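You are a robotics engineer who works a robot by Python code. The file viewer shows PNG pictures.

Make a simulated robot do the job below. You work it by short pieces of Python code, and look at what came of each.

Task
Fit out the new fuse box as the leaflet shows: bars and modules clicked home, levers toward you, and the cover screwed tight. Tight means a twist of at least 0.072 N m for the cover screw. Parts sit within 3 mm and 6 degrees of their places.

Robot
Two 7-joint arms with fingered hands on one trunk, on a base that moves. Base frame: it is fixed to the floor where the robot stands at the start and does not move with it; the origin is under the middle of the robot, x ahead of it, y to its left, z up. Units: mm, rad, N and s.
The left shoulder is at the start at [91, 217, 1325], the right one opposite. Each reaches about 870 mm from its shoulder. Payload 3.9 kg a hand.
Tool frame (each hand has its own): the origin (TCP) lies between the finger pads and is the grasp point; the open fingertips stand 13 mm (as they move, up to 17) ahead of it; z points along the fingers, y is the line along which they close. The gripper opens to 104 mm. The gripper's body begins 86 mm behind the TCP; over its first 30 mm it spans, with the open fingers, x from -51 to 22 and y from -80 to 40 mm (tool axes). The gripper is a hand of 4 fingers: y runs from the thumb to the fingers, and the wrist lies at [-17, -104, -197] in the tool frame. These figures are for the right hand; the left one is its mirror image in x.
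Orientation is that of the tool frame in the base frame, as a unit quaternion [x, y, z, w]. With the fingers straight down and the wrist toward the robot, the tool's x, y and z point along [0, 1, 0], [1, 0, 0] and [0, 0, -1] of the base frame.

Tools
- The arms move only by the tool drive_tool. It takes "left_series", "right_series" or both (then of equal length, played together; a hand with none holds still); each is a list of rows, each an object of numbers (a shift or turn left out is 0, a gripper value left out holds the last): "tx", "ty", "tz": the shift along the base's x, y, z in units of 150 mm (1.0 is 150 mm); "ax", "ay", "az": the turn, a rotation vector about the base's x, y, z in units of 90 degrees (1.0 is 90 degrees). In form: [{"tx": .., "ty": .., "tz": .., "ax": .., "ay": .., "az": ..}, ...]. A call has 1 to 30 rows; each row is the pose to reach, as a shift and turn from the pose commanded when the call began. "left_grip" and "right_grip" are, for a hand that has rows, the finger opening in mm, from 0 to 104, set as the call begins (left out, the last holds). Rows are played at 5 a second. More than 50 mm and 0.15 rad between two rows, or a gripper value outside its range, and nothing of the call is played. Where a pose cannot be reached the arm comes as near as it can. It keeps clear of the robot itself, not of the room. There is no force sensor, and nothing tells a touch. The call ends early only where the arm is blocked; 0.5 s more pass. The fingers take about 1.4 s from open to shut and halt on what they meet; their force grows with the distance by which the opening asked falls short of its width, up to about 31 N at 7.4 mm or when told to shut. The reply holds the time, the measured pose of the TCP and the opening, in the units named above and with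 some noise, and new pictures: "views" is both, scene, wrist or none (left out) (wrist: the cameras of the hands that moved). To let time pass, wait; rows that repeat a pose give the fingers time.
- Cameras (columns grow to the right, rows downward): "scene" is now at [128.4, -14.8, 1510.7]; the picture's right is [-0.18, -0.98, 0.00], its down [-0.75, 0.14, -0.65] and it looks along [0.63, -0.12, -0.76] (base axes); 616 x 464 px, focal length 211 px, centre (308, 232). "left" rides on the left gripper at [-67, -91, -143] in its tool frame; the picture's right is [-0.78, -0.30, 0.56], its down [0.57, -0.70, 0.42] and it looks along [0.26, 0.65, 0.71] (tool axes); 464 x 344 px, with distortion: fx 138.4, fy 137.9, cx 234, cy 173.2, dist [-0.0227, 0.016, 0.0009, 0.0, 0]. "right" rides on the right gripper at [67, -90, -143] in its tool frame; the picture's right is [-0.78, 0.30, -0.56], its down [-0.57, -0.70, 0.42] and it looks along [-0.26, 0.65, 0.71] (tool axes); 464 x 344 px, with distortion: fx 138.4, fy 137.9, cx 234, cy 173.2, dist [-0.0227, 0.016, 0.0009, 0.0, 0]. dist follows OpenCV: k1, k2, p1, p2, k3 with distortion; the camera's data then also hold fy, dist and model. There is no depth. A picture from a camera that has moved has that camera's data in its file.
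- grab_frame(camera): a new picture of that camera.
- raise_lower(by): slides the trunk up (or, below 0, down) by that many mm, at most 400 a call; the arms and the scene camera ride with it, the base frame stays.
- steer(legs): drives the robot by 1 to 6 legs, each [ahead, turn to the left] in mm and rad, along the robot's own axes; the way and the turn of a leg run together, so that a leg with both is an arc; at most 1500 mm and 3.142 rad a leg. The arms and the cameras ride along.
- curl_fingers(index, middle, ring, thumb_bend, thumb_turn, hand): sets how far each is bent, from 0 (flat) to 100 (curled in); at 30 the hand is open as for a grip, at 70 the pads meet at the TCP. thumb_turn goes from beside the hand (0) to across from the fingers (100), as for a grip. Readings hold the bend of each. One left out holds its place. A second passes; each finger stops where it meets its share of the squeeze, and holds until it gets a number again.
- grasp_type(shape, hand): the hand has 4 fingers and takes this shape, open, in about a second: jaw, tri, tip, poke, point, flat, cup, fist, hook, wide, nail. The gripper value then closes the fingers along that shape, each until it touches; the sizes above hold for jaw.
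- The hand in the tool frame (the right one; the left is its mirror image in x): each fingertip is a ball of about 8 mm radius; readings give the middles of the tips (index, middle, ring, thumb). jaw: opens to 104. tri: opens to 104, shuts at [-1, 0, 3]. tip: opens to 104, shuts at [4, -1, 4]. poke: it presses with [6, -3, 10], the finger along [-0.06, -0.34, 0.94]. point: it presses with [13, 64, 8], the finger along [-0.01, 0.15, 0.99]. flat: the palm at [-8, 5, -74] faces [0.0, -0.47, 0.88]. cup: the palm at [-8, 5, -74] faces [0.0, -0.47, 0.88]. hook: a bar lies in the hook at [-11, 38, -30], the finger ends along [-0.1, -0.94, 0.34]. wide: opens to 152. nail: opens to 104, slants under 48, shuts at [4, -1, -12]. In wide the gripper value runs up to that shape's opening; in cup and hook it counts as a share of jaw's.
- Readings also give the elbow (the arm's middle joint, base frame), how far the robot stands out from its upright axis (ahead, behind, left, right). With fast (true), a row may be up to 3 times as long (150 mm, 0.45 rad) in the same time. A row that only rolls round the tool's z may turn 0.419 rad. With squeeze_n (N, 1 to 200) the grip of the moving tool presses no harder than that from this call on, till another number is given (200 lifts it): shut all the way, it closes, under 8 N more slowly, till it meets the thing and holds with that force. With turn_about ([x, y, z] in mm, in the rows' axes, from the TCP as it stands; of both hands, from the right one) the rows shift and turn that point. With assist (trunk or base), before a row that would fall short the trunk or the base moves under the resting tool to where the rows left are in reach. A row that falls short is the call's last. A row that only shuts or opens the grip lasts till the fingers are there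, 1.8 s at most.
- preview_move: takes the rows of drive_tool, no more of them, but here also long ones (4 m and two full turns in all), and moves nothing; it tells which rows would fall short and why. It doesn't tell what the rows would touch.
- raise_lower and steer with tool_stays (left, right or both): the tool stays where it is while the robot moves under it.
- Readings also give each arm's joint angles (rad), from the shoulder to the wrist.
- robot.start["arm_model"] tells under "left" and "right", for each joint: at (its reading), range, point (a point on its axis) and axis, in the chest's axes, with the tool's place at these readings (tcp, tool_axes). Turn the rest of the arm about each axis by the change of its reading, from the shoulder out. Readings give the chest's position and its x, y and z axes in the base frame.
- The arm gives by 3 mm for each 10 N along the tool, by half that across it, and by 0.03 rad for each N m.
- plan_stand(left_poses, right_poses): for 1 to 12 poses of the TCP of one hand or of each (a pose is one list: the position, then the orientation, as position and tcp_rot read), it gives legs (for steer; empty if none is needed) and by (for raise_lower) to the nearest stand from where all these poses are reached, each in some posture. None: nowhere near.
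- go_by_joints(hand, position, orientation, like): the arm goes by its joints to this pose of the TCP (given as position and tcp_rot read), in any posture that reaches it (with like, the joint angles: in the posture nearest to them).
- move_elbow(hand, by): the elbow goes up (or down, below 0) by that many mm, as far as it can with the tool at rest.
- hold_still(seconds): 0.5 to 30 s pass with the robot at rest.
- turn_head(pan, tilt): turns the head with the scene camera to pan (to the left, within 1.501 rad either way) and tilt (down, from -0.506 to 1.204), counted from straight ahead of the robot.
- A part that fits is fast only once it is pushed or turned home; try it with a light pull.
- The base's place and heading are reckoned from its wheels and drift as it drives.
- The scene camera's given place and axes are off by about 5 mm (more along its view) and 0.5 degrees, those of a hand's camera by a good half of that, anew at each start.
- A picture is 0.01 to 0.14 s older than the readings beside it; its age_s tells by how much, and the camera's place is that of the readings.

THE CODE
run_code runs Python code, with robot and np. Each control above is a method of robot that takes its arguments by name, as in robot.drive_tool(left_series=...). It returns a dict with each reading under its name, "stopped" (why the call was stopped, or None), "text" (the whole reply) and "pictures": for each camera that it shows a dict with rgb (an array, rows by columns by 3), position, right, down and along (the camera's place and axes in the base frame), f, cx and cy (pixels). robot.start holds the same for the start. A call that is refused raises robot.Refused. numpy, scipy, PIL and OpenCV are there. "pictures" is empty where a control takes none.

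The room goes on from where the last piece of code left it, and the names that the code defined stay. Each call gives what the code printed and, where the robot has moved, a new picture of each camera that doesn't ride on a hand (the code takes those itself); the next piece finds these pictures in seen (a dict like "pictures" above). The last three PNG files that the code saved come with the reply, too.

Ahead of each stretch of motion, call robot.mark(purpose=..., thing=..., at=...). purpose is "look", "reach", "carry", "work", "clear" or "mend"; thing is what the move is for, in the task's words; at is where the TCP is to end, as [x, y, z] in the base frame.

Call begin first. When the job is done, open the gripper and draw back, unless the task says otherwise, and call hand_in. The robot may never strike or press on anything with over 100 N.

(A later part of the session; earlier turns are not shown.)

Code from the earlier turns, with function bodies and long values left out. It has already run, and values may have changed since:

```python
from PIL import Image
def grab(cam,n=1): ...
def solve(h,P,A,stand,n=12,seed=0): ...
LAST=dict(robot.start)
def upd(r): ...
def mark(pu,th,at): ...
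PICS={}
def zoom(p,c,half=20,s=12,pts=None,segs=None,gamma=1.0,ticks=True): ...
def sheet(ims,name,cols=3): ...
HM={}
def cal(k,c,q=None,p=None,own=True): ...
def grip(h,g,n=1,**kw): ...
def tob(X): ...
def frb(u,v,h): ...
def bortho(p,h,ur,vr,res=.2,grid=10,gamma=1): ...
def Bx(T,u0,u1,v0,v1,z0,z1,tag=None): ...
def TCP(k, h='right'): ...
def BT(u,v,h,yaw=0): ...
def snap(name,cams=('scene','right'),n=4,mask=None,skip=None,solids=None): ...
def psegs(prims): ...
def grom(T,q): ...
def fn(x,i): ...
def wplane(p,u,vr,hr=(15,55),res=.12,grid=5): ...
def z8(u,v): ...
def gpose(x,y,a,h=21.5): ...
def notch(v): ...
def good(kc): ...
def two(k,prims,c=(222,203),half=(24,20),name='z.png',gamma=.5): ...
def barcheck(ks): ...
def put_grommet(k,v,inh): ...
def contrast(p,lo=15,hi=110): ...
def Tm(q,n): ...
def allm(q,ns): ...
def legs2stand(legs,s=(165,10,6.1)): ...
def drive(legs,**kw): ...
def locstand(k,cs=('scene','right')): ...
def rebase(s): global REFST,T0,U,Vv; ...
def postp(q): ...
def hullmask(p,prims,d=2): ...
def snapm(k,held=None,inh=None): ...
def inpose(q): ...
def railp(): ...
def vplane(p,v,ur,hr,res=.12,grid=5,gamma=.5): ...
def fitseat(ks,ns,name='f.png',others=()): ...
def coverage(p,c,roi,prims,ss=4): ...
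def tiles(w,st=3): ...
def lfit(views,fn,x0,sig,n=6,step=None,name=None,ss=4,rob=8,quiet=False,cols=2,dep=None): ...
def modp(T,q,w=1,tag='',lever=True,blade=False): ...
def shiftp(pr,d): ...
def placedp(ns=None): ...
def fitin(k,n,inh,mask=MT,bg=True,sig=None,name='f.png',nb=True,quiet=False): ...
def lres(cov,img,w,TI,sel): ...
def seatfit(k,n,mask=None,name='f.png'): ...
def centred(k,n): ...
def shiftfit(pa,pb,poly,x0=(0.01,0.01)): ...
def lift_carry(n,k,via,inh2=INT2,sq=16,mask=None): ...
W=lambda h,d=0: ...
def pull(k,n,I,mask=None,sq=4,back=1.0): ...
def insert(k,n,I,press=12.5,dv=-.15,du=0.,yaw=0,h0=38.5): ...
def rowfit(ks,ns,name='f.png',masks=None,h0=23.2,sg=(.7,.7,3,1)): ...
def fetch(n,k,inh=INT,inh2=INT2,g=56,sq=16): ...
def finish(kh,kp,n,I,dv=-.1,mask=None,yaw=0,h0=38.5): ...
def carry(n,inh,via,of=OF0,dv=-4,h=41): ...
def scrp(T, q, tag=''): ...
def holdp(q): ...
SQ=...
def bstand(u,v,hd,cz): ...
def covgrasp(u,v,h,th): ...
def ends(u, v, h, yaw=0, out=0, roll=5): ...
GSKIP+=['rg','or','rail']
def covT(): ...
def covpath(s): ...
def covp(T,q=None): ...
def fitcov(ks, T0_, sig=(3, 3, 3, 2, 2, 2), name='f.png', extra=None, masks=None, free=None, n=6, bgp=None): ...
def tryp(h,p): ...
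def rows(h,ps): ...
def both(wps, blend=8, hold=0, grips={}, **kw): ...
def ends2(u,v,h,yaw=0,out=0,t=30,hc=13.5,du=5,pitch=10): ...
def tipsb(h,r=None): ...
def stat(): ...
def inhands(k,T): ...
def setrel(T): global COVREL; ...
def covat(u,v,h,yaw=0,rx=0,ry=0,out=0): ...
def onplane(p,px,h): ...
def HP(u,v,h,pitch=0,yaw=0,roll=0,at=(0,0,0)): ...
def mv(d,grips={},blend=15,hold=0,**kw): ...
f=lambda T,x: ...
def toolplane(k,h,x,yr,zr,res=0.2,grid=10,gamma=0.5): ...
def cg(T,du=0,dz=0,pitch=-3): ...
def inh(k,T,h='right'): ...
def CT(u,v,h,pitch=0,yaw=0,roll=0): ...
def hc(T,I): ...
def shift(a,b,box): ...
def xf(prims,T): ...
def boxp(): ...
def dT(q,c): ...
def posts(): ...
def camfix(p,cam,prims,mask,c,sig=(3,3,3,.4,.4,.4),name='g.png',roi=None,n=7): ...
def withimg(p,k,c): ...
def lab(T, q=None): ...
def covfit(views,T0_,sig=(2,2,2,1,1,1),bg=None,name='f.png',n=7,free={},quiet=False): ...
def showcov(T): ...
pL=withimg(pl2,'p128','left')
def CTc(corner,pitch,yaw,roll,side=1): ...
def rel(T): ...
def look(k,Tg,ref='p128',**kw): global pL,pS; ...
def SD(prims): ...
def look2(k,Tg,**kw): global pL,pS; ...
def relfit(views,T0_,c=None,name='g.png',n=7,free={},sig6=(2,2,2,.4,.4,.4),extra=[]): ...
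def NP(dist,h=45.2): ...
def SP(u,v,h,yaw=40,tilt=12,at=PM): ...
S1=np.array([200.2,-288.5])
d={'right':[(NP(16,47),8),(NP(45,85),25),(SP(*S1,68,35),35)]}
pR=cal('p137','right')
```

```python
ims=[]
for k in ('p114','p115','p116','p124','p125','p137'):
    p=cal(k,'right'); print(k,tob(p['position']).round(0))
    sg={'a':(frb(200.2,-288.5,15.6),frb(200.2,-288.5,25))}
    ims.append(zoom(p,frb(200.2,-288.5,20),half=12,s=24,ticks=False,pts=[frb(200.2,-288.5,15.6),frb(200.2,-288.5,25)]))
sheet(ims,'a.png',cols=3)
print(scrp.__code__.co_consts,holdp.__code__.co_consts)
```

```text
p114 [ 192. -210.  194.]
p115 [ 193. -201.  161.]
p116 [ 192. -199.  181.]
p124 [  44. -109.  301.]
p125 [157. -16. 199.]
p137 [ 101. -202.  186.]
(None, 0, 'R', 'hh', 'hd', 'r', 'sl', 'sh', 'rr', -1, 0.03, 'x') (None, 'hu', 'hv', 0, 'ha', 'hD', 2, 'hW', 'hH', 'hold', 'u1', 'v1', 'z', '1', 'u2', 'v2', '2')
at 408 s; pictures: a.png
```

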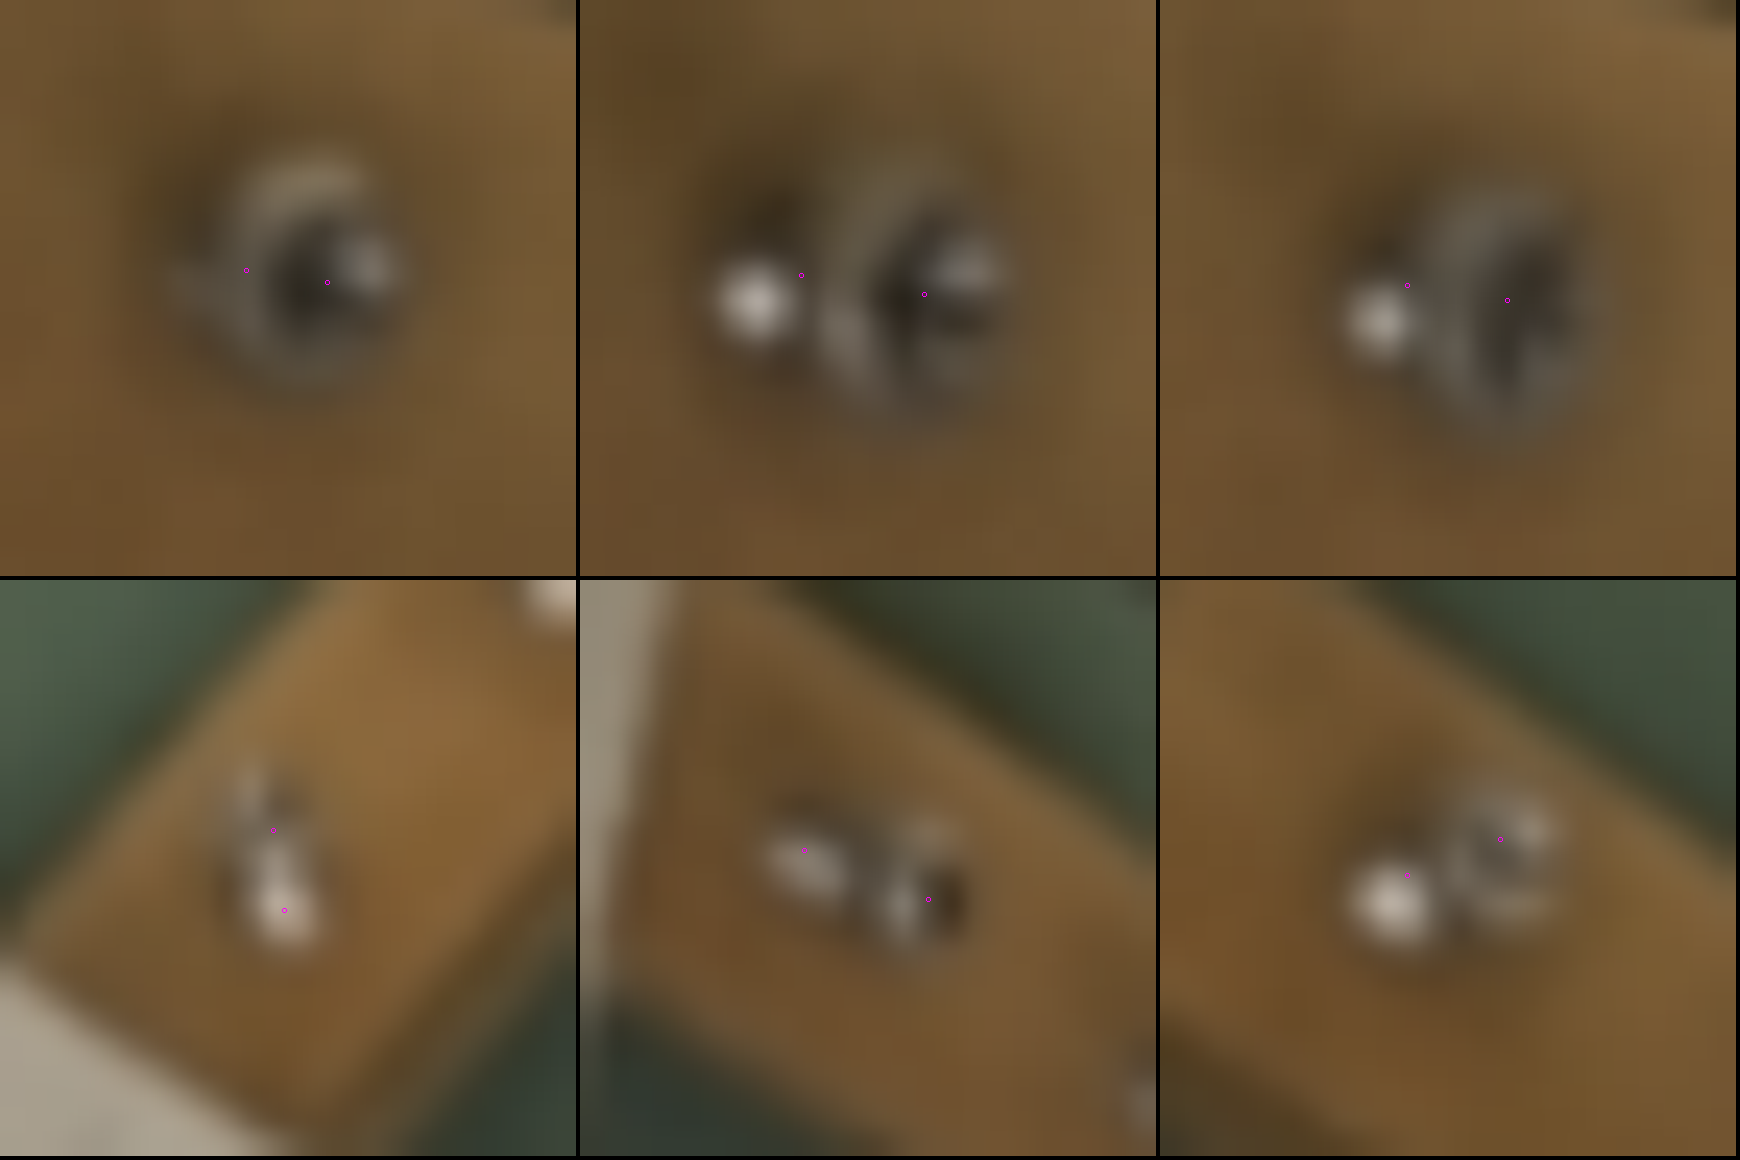

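```python
YW=35
mv({'right':[(SP(*S1,40,YW),8),(SP(*S1,26,YW),4)]},grips={'right':20},blend=2,squeeze_n=5)
print(LAST['right_grip_width'],LAST['right_fingertips'])
snap('p138',cams=('scene','right'),skip=GSKIP+['cov','win'])
pR=cal('p138','right')
SQ.update(u1=200.2,v1=-288.5,u2=200.2,v2=-333.5)
def hold_only(): return [Bx(BT(SQ['hu'],SQ['hv'],0,SQ['ha']),-SQ['hD']/2,SQ['hD']/2,-SQ['hW']/2,SQ['hW']/2,0,SQ['hH'],'hold')]
T=TCP('p138'); tp=np.array(LAST['right_fingertips']); X=[T[0]+T[1]@tp[i] for i in (0,3)]
print('tips',[tob(x).round(1) for x in X],'mid',tob((X[0]+X[1])/2).round(1))
sheet([zoom(pR,frb(200.2,-288.5,20),half=28,s=14,ticks=False,gamma=0.7),zoom(pR,frb(200.2,-288.5,20),half=28,s=14,ticks=False,gamma=0.7,pts=[frb(200.2,-288.5,15.6),frb(200.2,-288.5,25)]+X,segs=psegs(hold_only()))],'a.png',cols=2)
```

```text
right t 410.5 pos [ 778.9 -375.   869.9] err [-0.86 -3.9  -2.23] roterr [-0.22 -0.03  0.34] grip 22.7 q [0.464, 1.126, -1.286, 1.484, -0.086, -0.607, 1.587] elb [419.4, -510.8, 1261.5]
right dev [-0.2  0.3  0.2] tips [[215.1, -284.1, 27.1], [190.9, -293.2, 77.6], [185.3, -309.9, 90.1], [181.4, -290.7, 25.3]]
22.7 [[8.3, 14.7, 3.1], [-11.4, -4.0, -46.7], [-30.4, -7.8, -56.2], [0.4, -18.7, 3.0]]
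tips [array([ 214.7, -284.1,   26.7]), array([ 181. , -290.7,   24.9])] mid [ 197.8 -287.4   25.8]
at 410 s; pictures: scene, a.png
```

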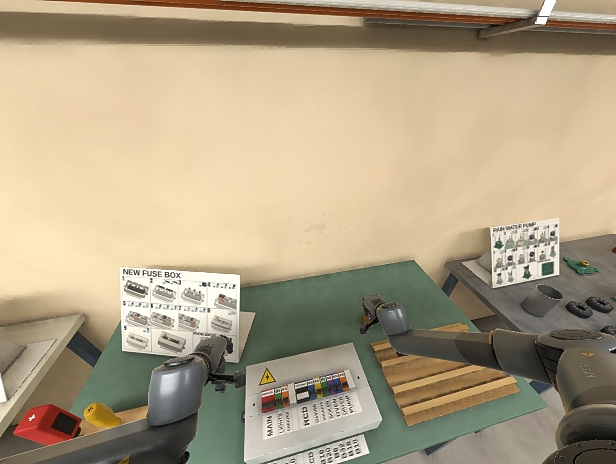

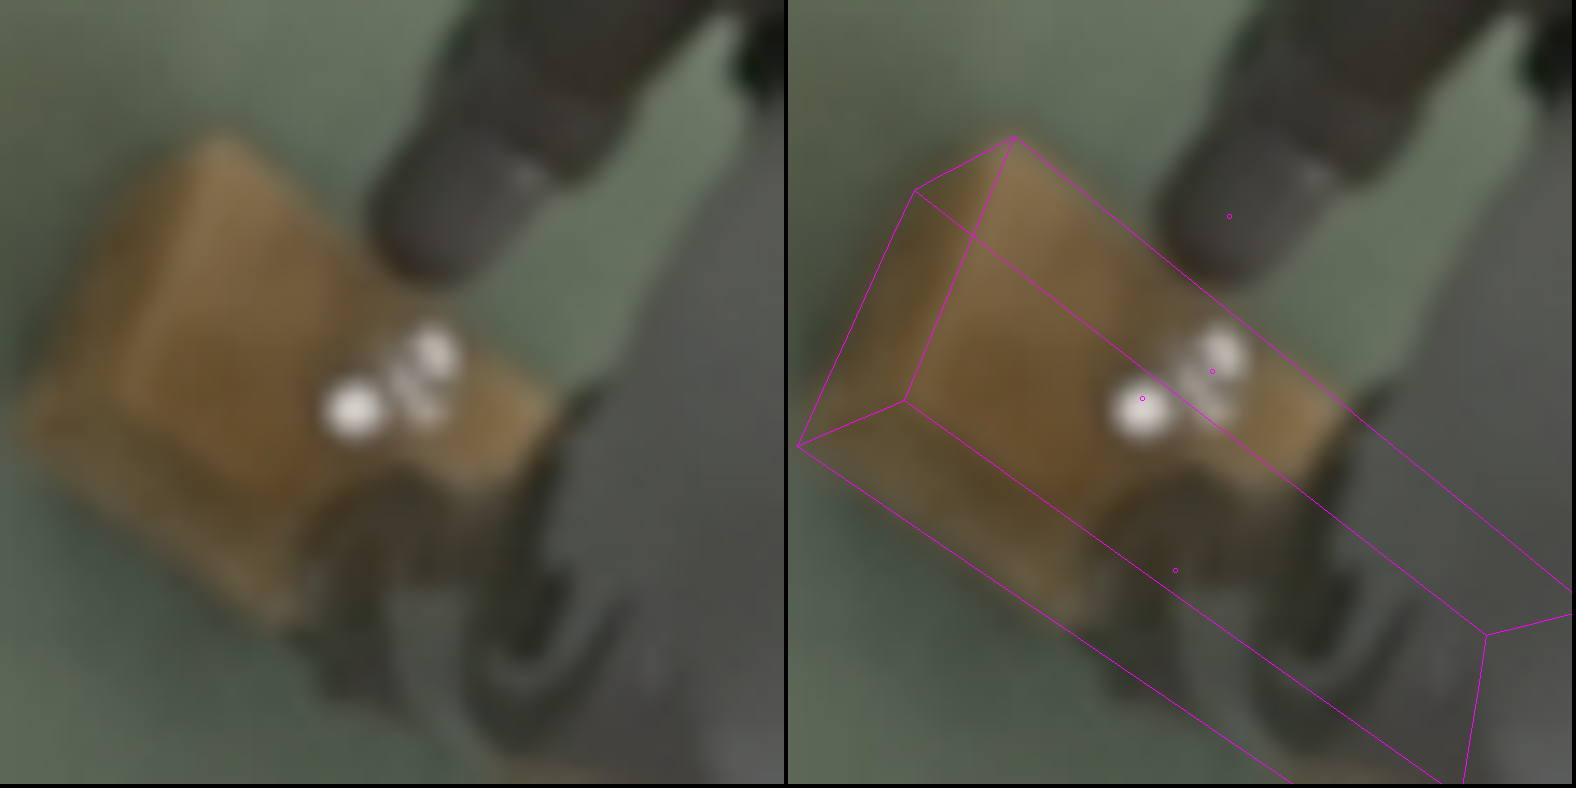

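```python
mv({'right':[(SP(*S1,24.4,YW),2)]},blend=1)
grip('right',0,4,squeeze_n=5)
def pinch(k):
    snap(k,cams=('scene','right'),skip=GSKIP+['cov','win'])
    T=TCP(k); tp=np.array(LAST['right_fingertips']); X=[T[0]+T[1]@tp[i] for i in (0,3)]
    print(LAST['right_grip_width'],tp[[0,3]].tolist(),'tips',[tob(x).round(1).tolist() for x in X],'mid',tob((X[0]+X[1])/2).round(1))
    return cal(k,'right'),X
pR,X=pinch('p139')
sheet([zoom(pR,frb(200.2,-288.5,20),half=28,s=14,ticks=False,gamma=0.7),zoom(pR,frb(200.2,-288.5,20),half=28,s=14,ticks=False,gamma=0.7,pts=[frb(200.2,-288.5,15.6),frb(200.2,-288.5,25)]+X,segs=psegs(hold_only()))],'a.png',cols=2)
```

```text
right t 411.2 pos [ 778.8 -374.6  868.6] err [-0.96 -3.5  -1.93] roterr [-0.22 -0.03  0.34] grip 22.7 q [0.463, 1.121, -1.285, 1.477, -0.089, -0.604, 1.588] elb [420.2, -512.6, 1260.2]
right dev [-0.3  0.7  0.5] tips [[217.6, -283.9, 25.4], [190.6, -292.1, 75.7], [186.7, -309.2, 86.2], [181.4, -290.3, 24.0]]
right t 412.9 pos [ 779.4 -374.8  868.3] err [-0.36 -3.7  -2.23] roterr [-0.22 -0.03  0.34] grip 10.8 q [0.463, 1.121, -1.285, 1.477, -0.089, -0.606, 1.588] elb [420.2, -512.6, 1260.2]
10.8 [[7.2, 12.7, 4.0], [0.1, -14.7, 3.2]] tips [[212.6, -284.8, 24.7], [184.9, -290.7, 24.0]] mid [ 198.8 -287.7   24.4]
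at 413 s; pictures: scene, a.png
```

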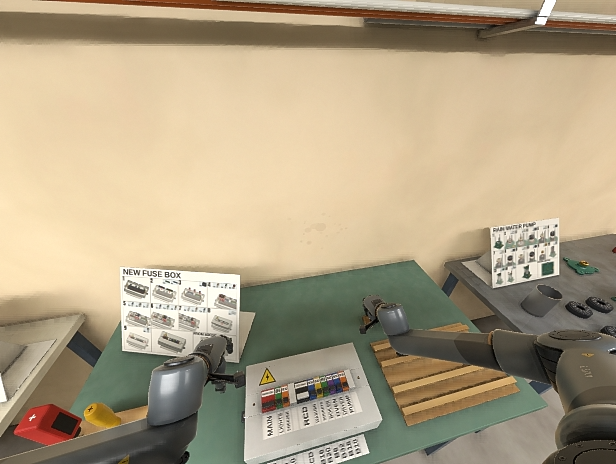

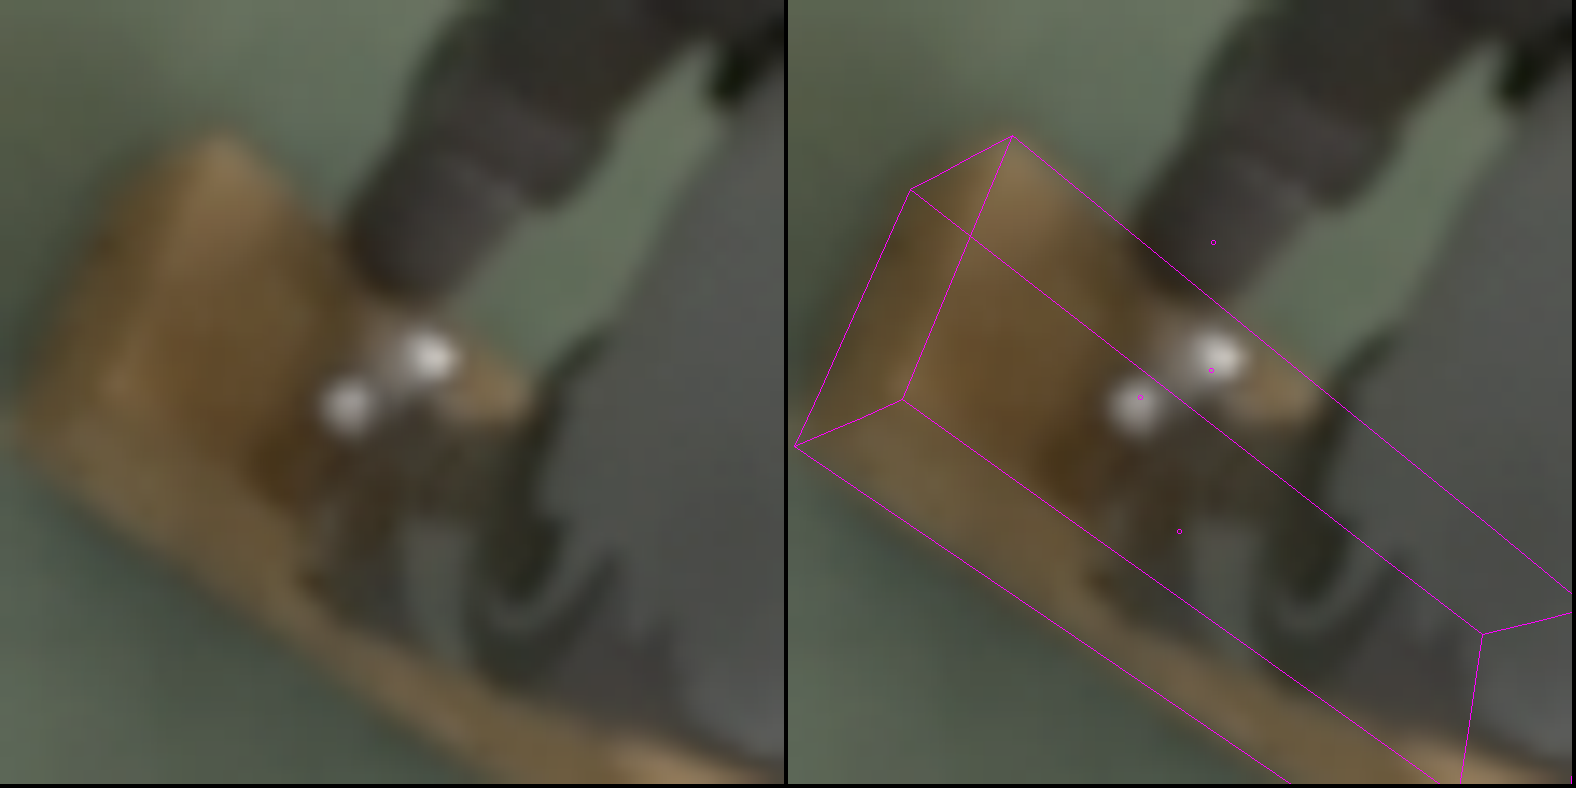

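```python
upd(robot.hold_still(seconds=0.8))
pR,X=pinch('p140')
sheet([zoom(pR,frb(200.2,-288.5,20),half=28,s=14,ticks=False,gamma=0.7),zoom(pR,frb(200.2,-288.5,20),half=28,s=14,ticks=False,gamma=0.7,pts=[frb(200.2,-288.5,15.6),frb(200.2,-288.5,25)]+X,segs=psegs(hold_only()))],'a.png',cols=2)
```

```text
10.8 [[7.2, 12.7, 4.0], [0.1, -14.7, 3.2]] tips [[212.6, -284.8, 24.6], [184.9, -290.7, 24.0]] mid [ 198.8 -287.8   24.3]
at 414 s; pictures: scene, a.png
```

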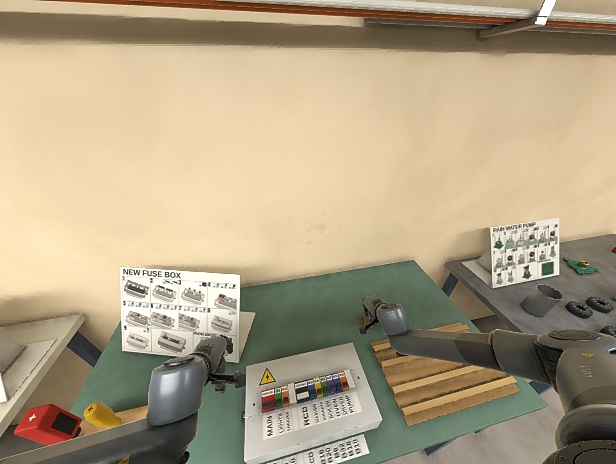

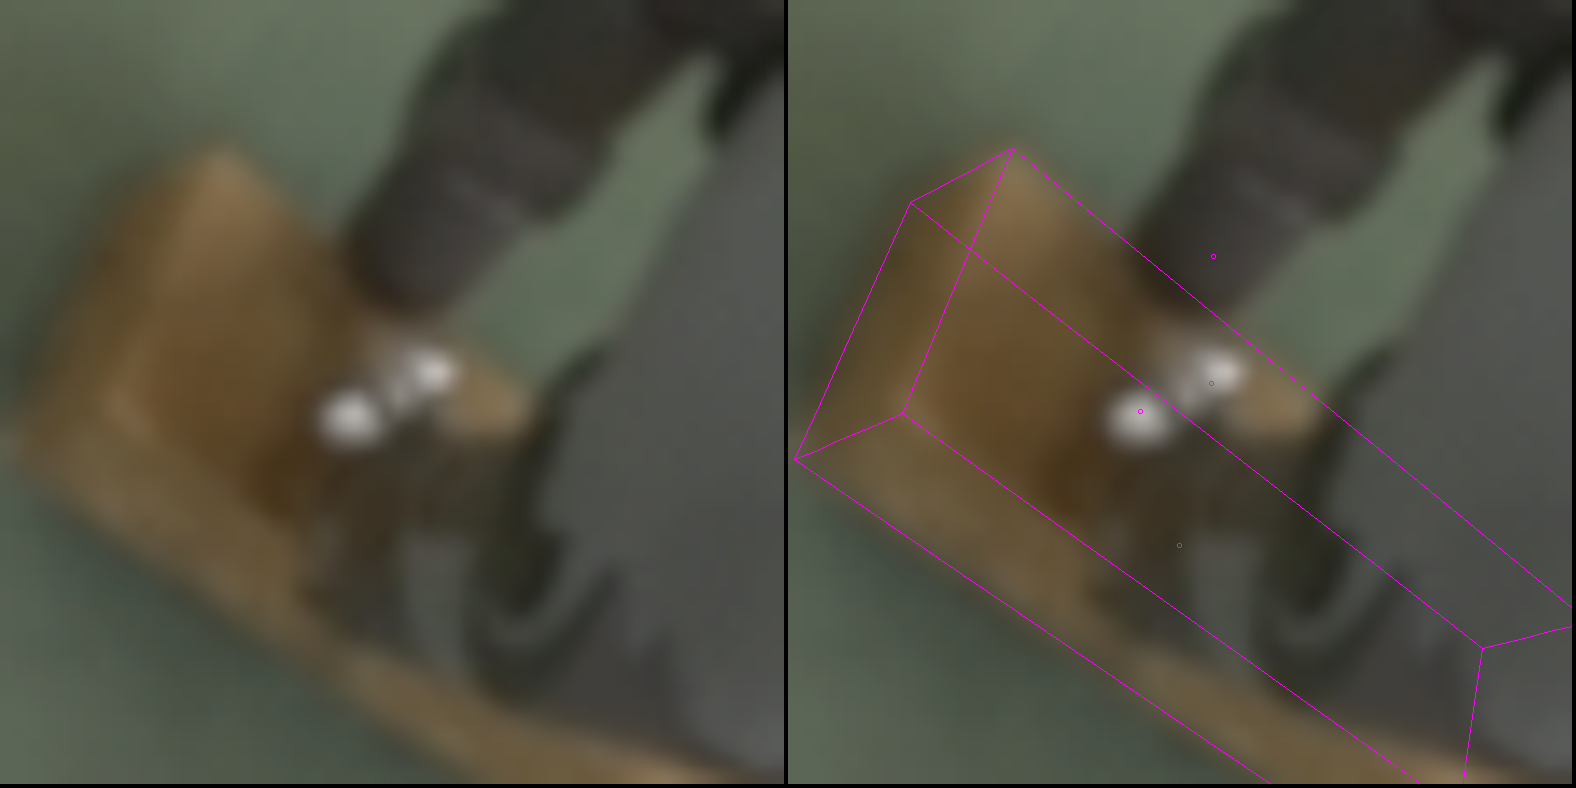

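```python
mv({'right':[(SP(*S1,25.8,YW),1.5)]},blend=1,hold=4)
pR,X=pinch('p141')
sheet([zoom(pR,frb(200.2,-288.5,20),half=28,s=14,ticks=False,gamma=0.7),zoom(pR,frb(200.2,-288.5,20),half=28,s=14,ticks=False,gamma=0.7,pts=[frb(200.2,-288.5,15.6),frb(200.2,-288.5,25)]+X,segs=psegs(hold_only()))],'a.png',cols=2)
```

```text
right t 414.7 pos [ 779.3 -374.9  868.5] err [-0.46 -3.8  -3.43] roterr [-0.21 -0.04  0.18] grip 11.0 q [0.464, 1.124, -1.286, 1.482, -0.086, -0.607, 1.585] elb [419.7, -512.5, 1263.4]
right dev [ 0.2  0.4 -1. ] tips [[213.5, -285.3, 24.8], [192.5, -290.7, 84.3], [187.6, -307.8, 95.2], [187.4, -291.1, 24.9]]
11.0 [[7.2, 12.7, 4.0], [0.1, -13.1, 2.6]] tips [[212.5, -284.9, 24.9], [186.3, -290.6, 25.0]] mid [ 199.4 -287.8   24.9]
at 415 s; pictures: scene, a.png
```

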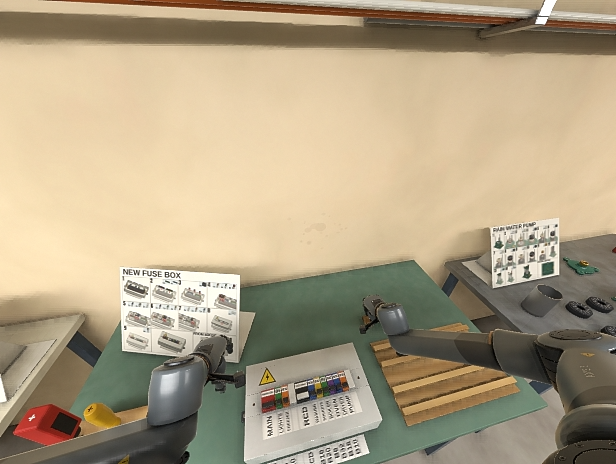

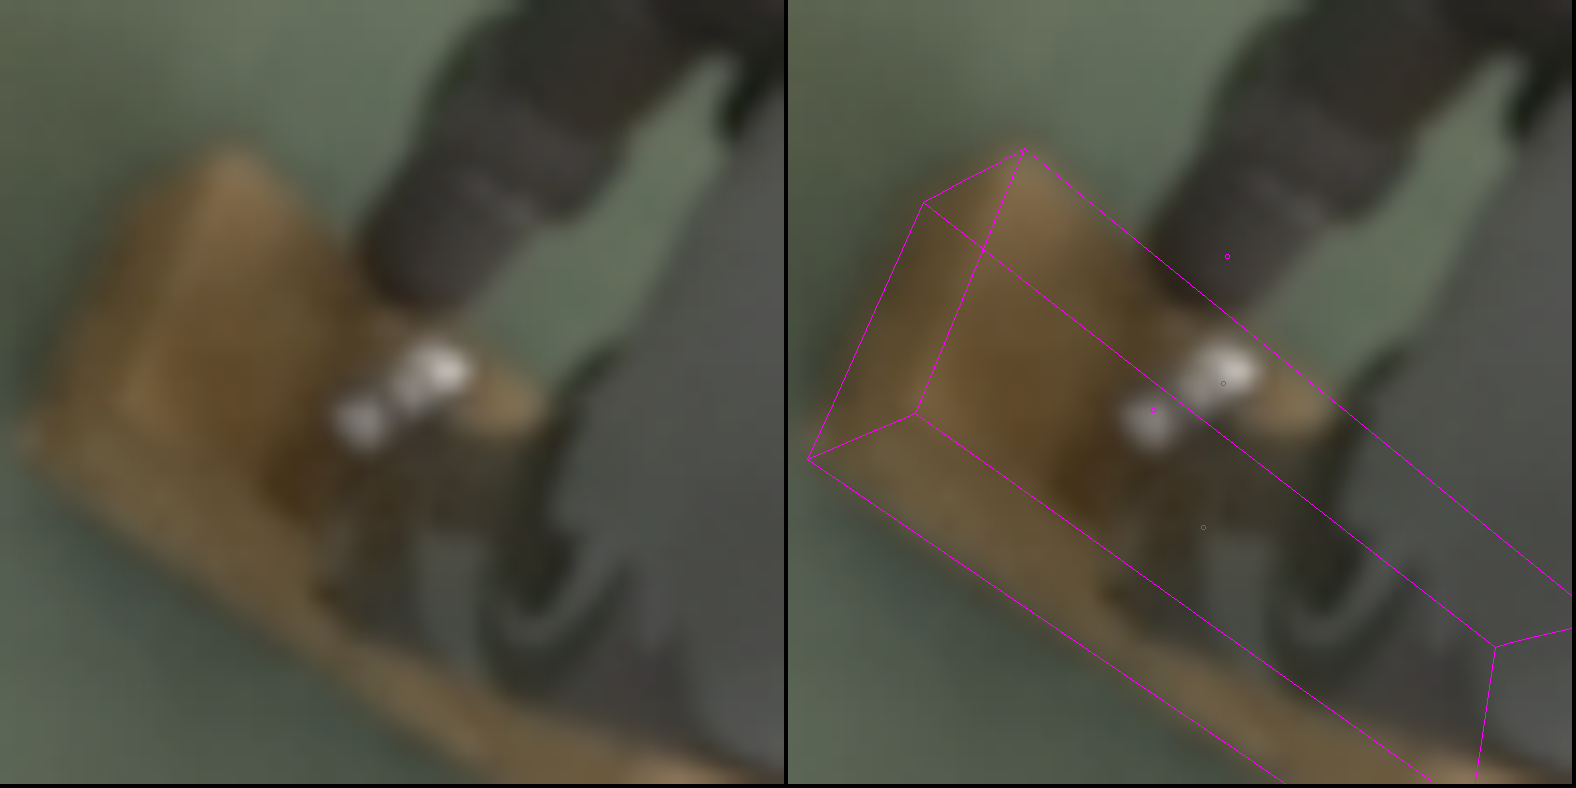

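```python
mv({'right':[(SP(*S1,27.0,YW),1.5)]},blend=1,hold=4)
pR,X=pinch('p142')
sheet([zoom(pR,frb(200.2,-288.5,20),half=28,s=14,ticks=False,gamma=0.7),zoom(pR,frb(200.2,-288.5,20),half=28,s=14,ticks=False,gamma=0.7,pts=[frb(200.2,-288.5,15.6),frb(200.2,-288.5,25)]+X,segs=psegs(hold_only()))],'a.png',cols=2)
```

```text
right t 416.1 pos [ 780.  -375.5  871.1] err [ 0.24 -4.4  -2.03] roterr [-0.37 -0.21  0.19] grip 9.4 q [0.464, 1.127, -1.285, 1.485, -0.084, -0.607, 1.583] elb [419.7, -512.5, 1263.4]
right dev [ 0.8 -0.3  0.4] tips [[211.1, -284.8, 28.0], [190.7, -291.2, 84.6], [187.6, -309.8, 95.2], [190.8, -291.6, 28.0]]
9.4 [[8.1, 9.7, 2.9], [0.3, -10.3, 2.3]] tips [[209.3, -284.7, 27.7], [189.0, -291.6, 27.8]] mid [ 199.1 -288.2   27.8]
at 416 s; pictures: scene, a.png
```

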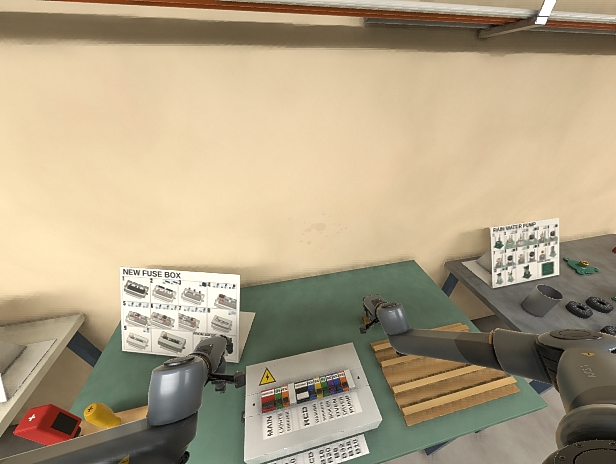

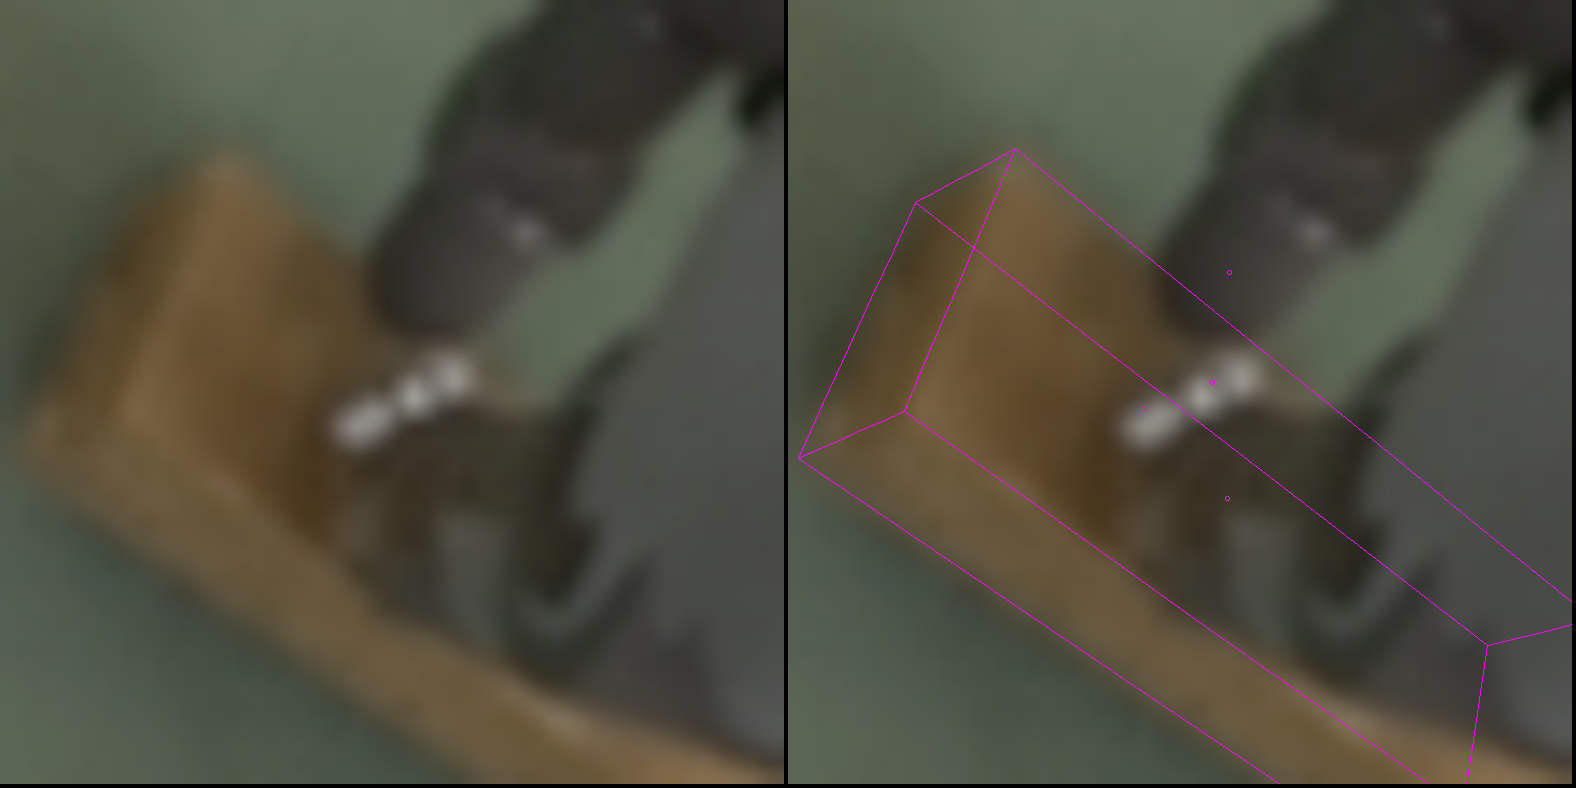

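```python
mark('carry','cover screw',SP(0,-148.6,86,YW)[0])
mv({'right':[(SP(*S1,42,YW),4),(SP(*S1,62,YW),8)]},blend=1)
pR,X=pinch('p143')
c=(X[0]+X[1])/2
sheet([zoom(pR,c,half=22,s=18,ticks=False,gamma=0.7),zoom(pR,c,half=22,s=18,ticks=False,gamma=0.7,pts=[c-np.array([0,0,z]) for z in (0,5,10,15,20,25)]+X)],'a.png',cols=2)
```

```text
right t 417.9 pos [ 779.4 -373.3  905.9] err [-0.36 -2.2  -2.23] roterr [-0.38 -0.19  0.35] grip 9.5 q [0.487, 1.216, -1.274, 1.614, -0.005, -0.654, 1.534] elb [414.8, -524.0, 1283.4]
right dev [0.5 2.  0.2] tips [[210.8, -282.5, 62.8], [192.4, -289.9, 120.3], [187.3, -307.6, 130.0], [190.4, -289.4, 62.9]]
9.5 [[8.1, 9.7, 2.9], [0.3, -10.3, 2.3]] tips [[210.4, -282.6, 63.2], [190.0, -289.4, 63.2]] mid [ 200.2 -286.    63.2]
at 418 s; pictures: scene, a.png
```

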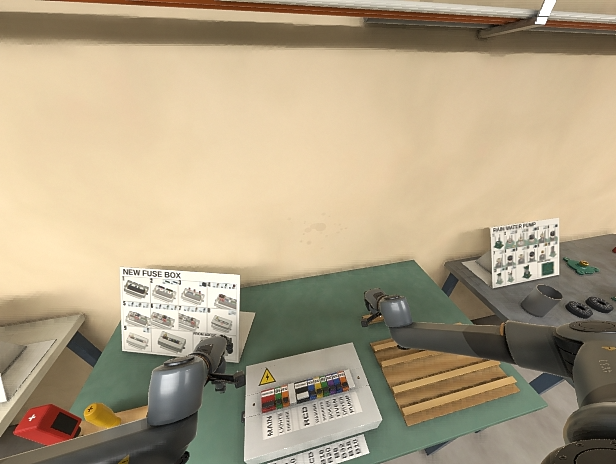

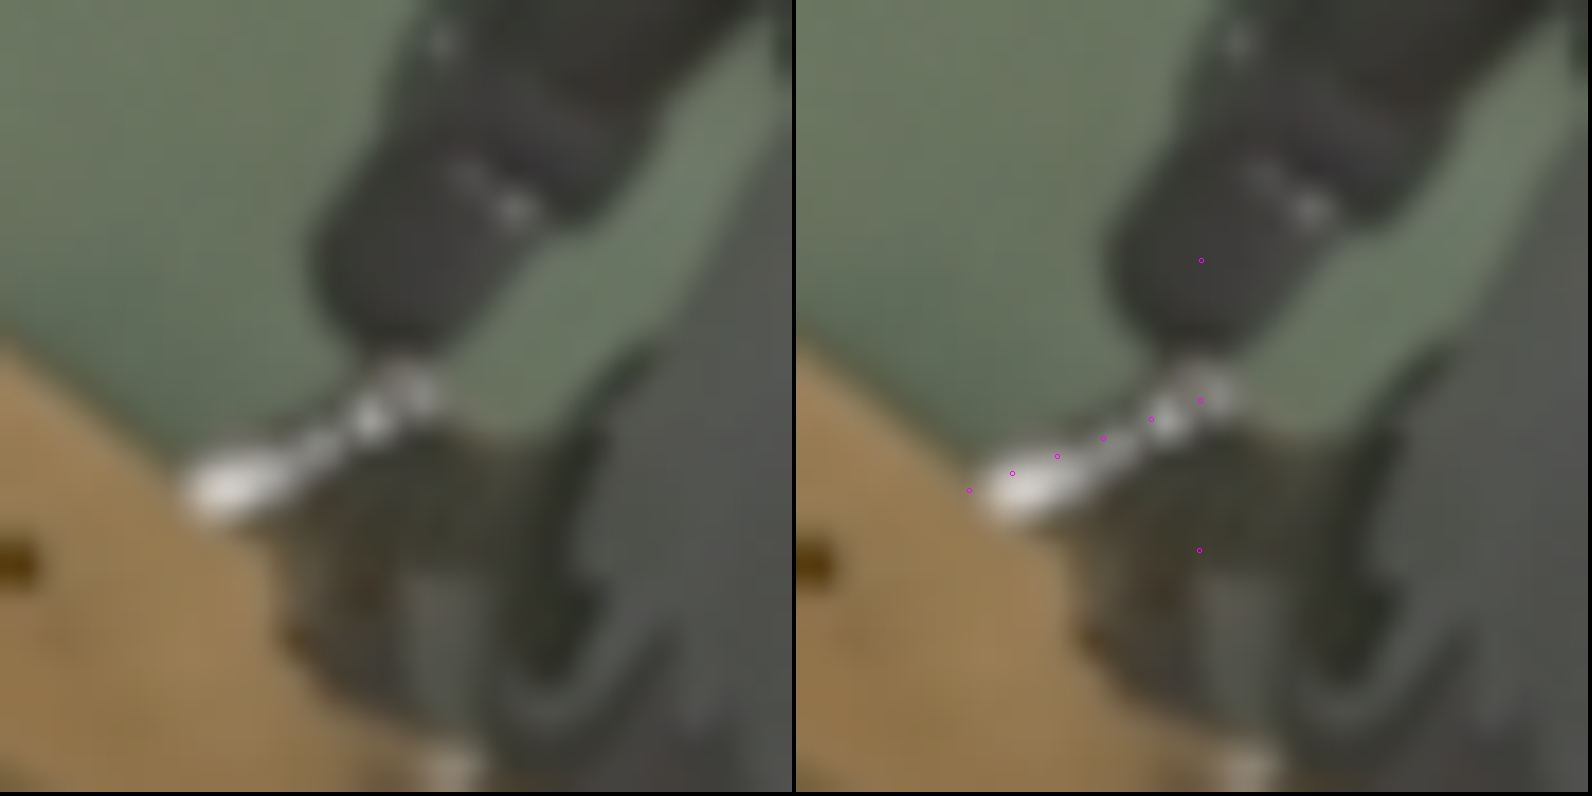

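```python
HR=np.array([-0.3,-148.7]); HL=np.array([0.5,148.5])
mv({'right':[(SP(175,-270,112,YW),25),(SP(20,-160,116,YW),35),(SP(HR[0]+0.8,HR[1]-0.3,100,YW),9)]},blend=12)
pR,X=pinch('p144')
c=(X[0]+X[1])/2
sheet([Image.fromarray(pR['rgb']).resize((928,688)),zoom(pR,c-np.array([0,0,15]),half=22,s=18,ticks=False,pts=[c-np.array([0,0,z]) for z in (0,20,25)]+[frb(*HR,71.5)])],'a.png',cols=2)
```

```text
right t 420.8 pos [ 565.3 -259.3  942.2] err [-0.41 -4.49 -3.93] roterr [-0.37 -0.21  0.19] grip 0.1 q [0.258, 1.286, -1.419, 2.272, -0.361, -1.25, 1.731] elb [362.3, -545.8, 1282.7]
right dev [ 0.2 -0.3 -1.5] tips [[4.2, -145.8, 97.2], [-8.0, -153.2, 153.9], [-12.5, -169.7, 165.6], [-6.0, -154.2, 97.8]]
0.1 [[7.6, 3.0, 4.3], [-1.3, -6.8, 4.4]] tips [[3.8, -145.9, 97.6], [-6.4, -154.3, 98.2]] mid [  -1.3 -150.1   97.9]
at 422 s; pictures: scene, a.png
```

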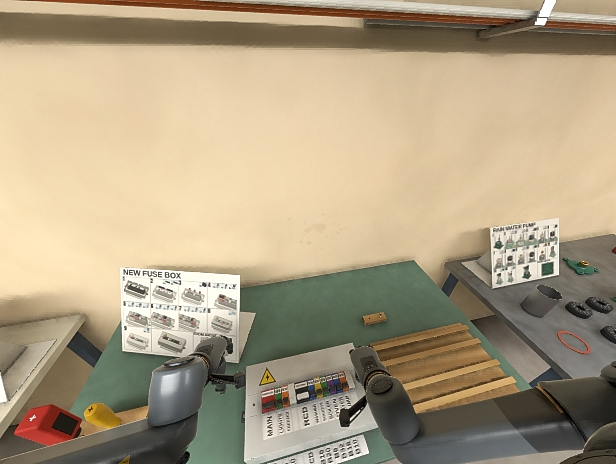

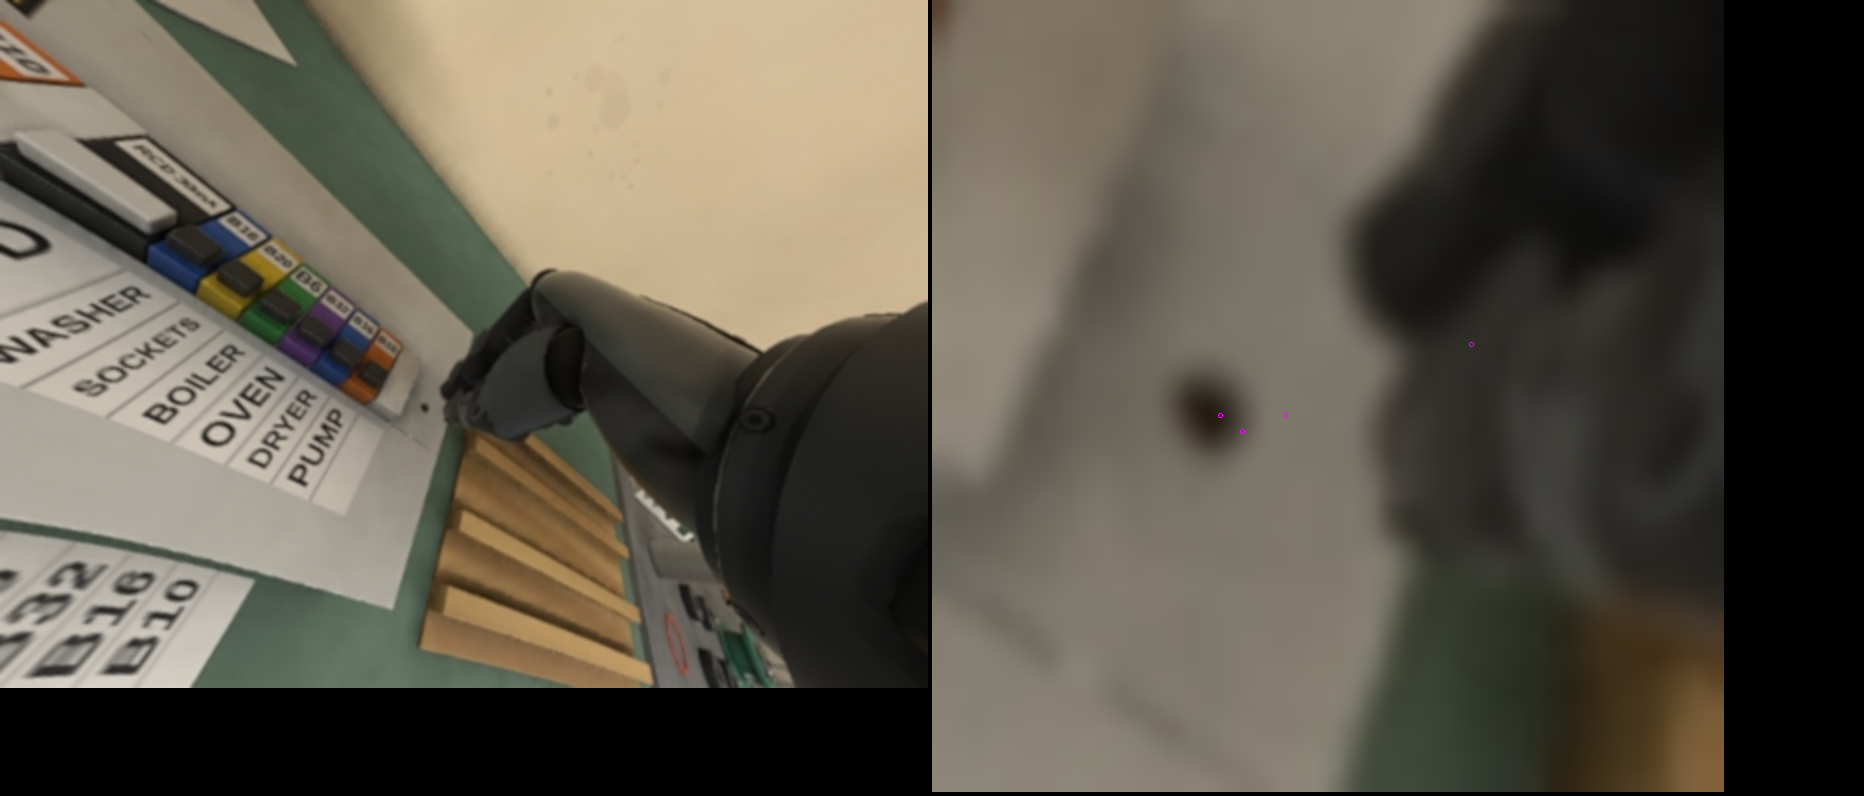

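```python
g=grab('scene',6)
a=PICS['p136']['scene']['rgb'].astype(float); b=g['rgb'].astype(float)
sheet([zoom(g,(400,345),half=70,s=7,ticks=True),zoom(PICS['p133']['scene'],(400,345),half=70,s=7,ticks=True)],'a.png',cols=2)
p=cal('p144','left') if 'left' in PICS['p144'] else grab('left',4)
sheet([Image.fromarray(p['rgb']).resize((928,688)),Image.fromarray(g['rgb']).crop((200,250,616,464)).resize((1040,535))],'b.png',cols=2)
```

```text
at 426 s; pictures: a.png
```

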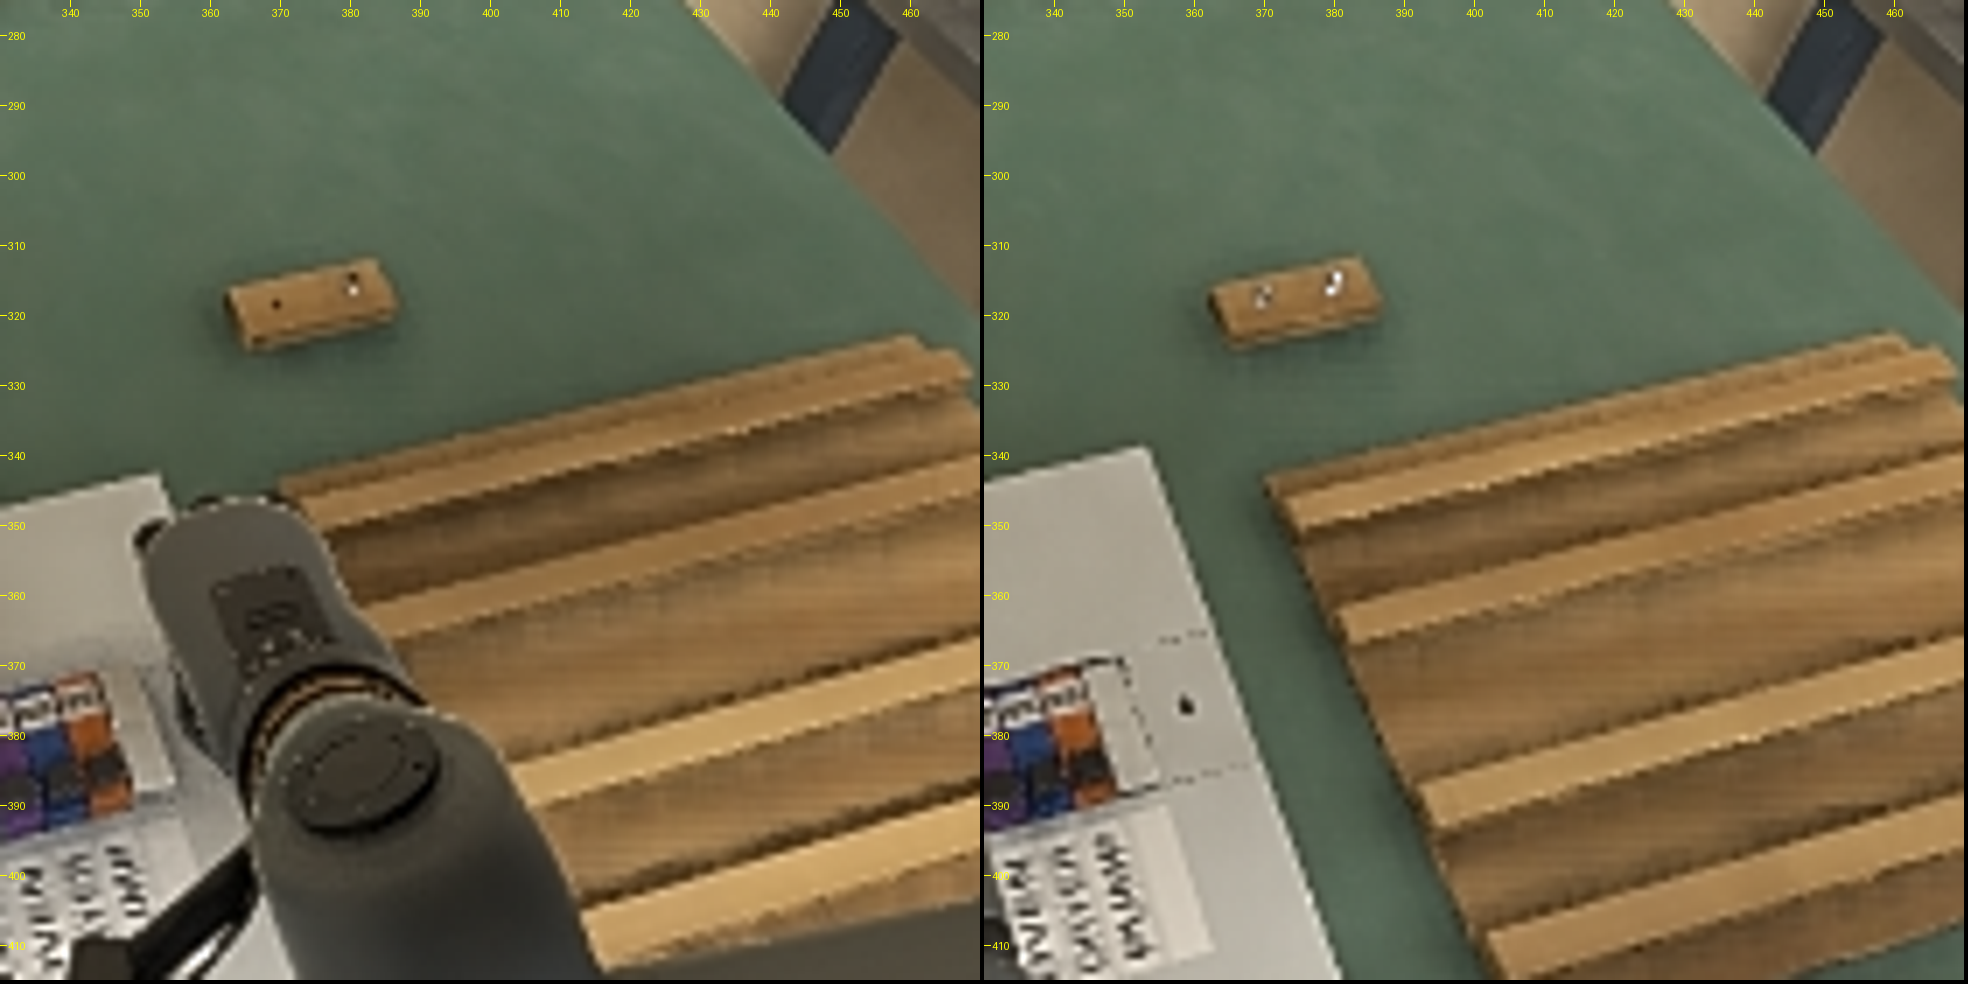

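```python
gl=grab('left',4); gr=grab('right',4); gs=grab('scene',4)
sheet([Image.fromarray(gl['rgb']).resize((928,688),Image.BICUBIC),Image.fromarray(gr['rgb']).resize((928,688),Image.BICUBIC)],'b.png',cols=2)
Image.fromarray(gs['rgb']).crop((150,250,616,464)).resize((1864,856),Image.BICUBIC).save('a.png')
```

```text
at 427 s; pictures: b.png, a.png
```

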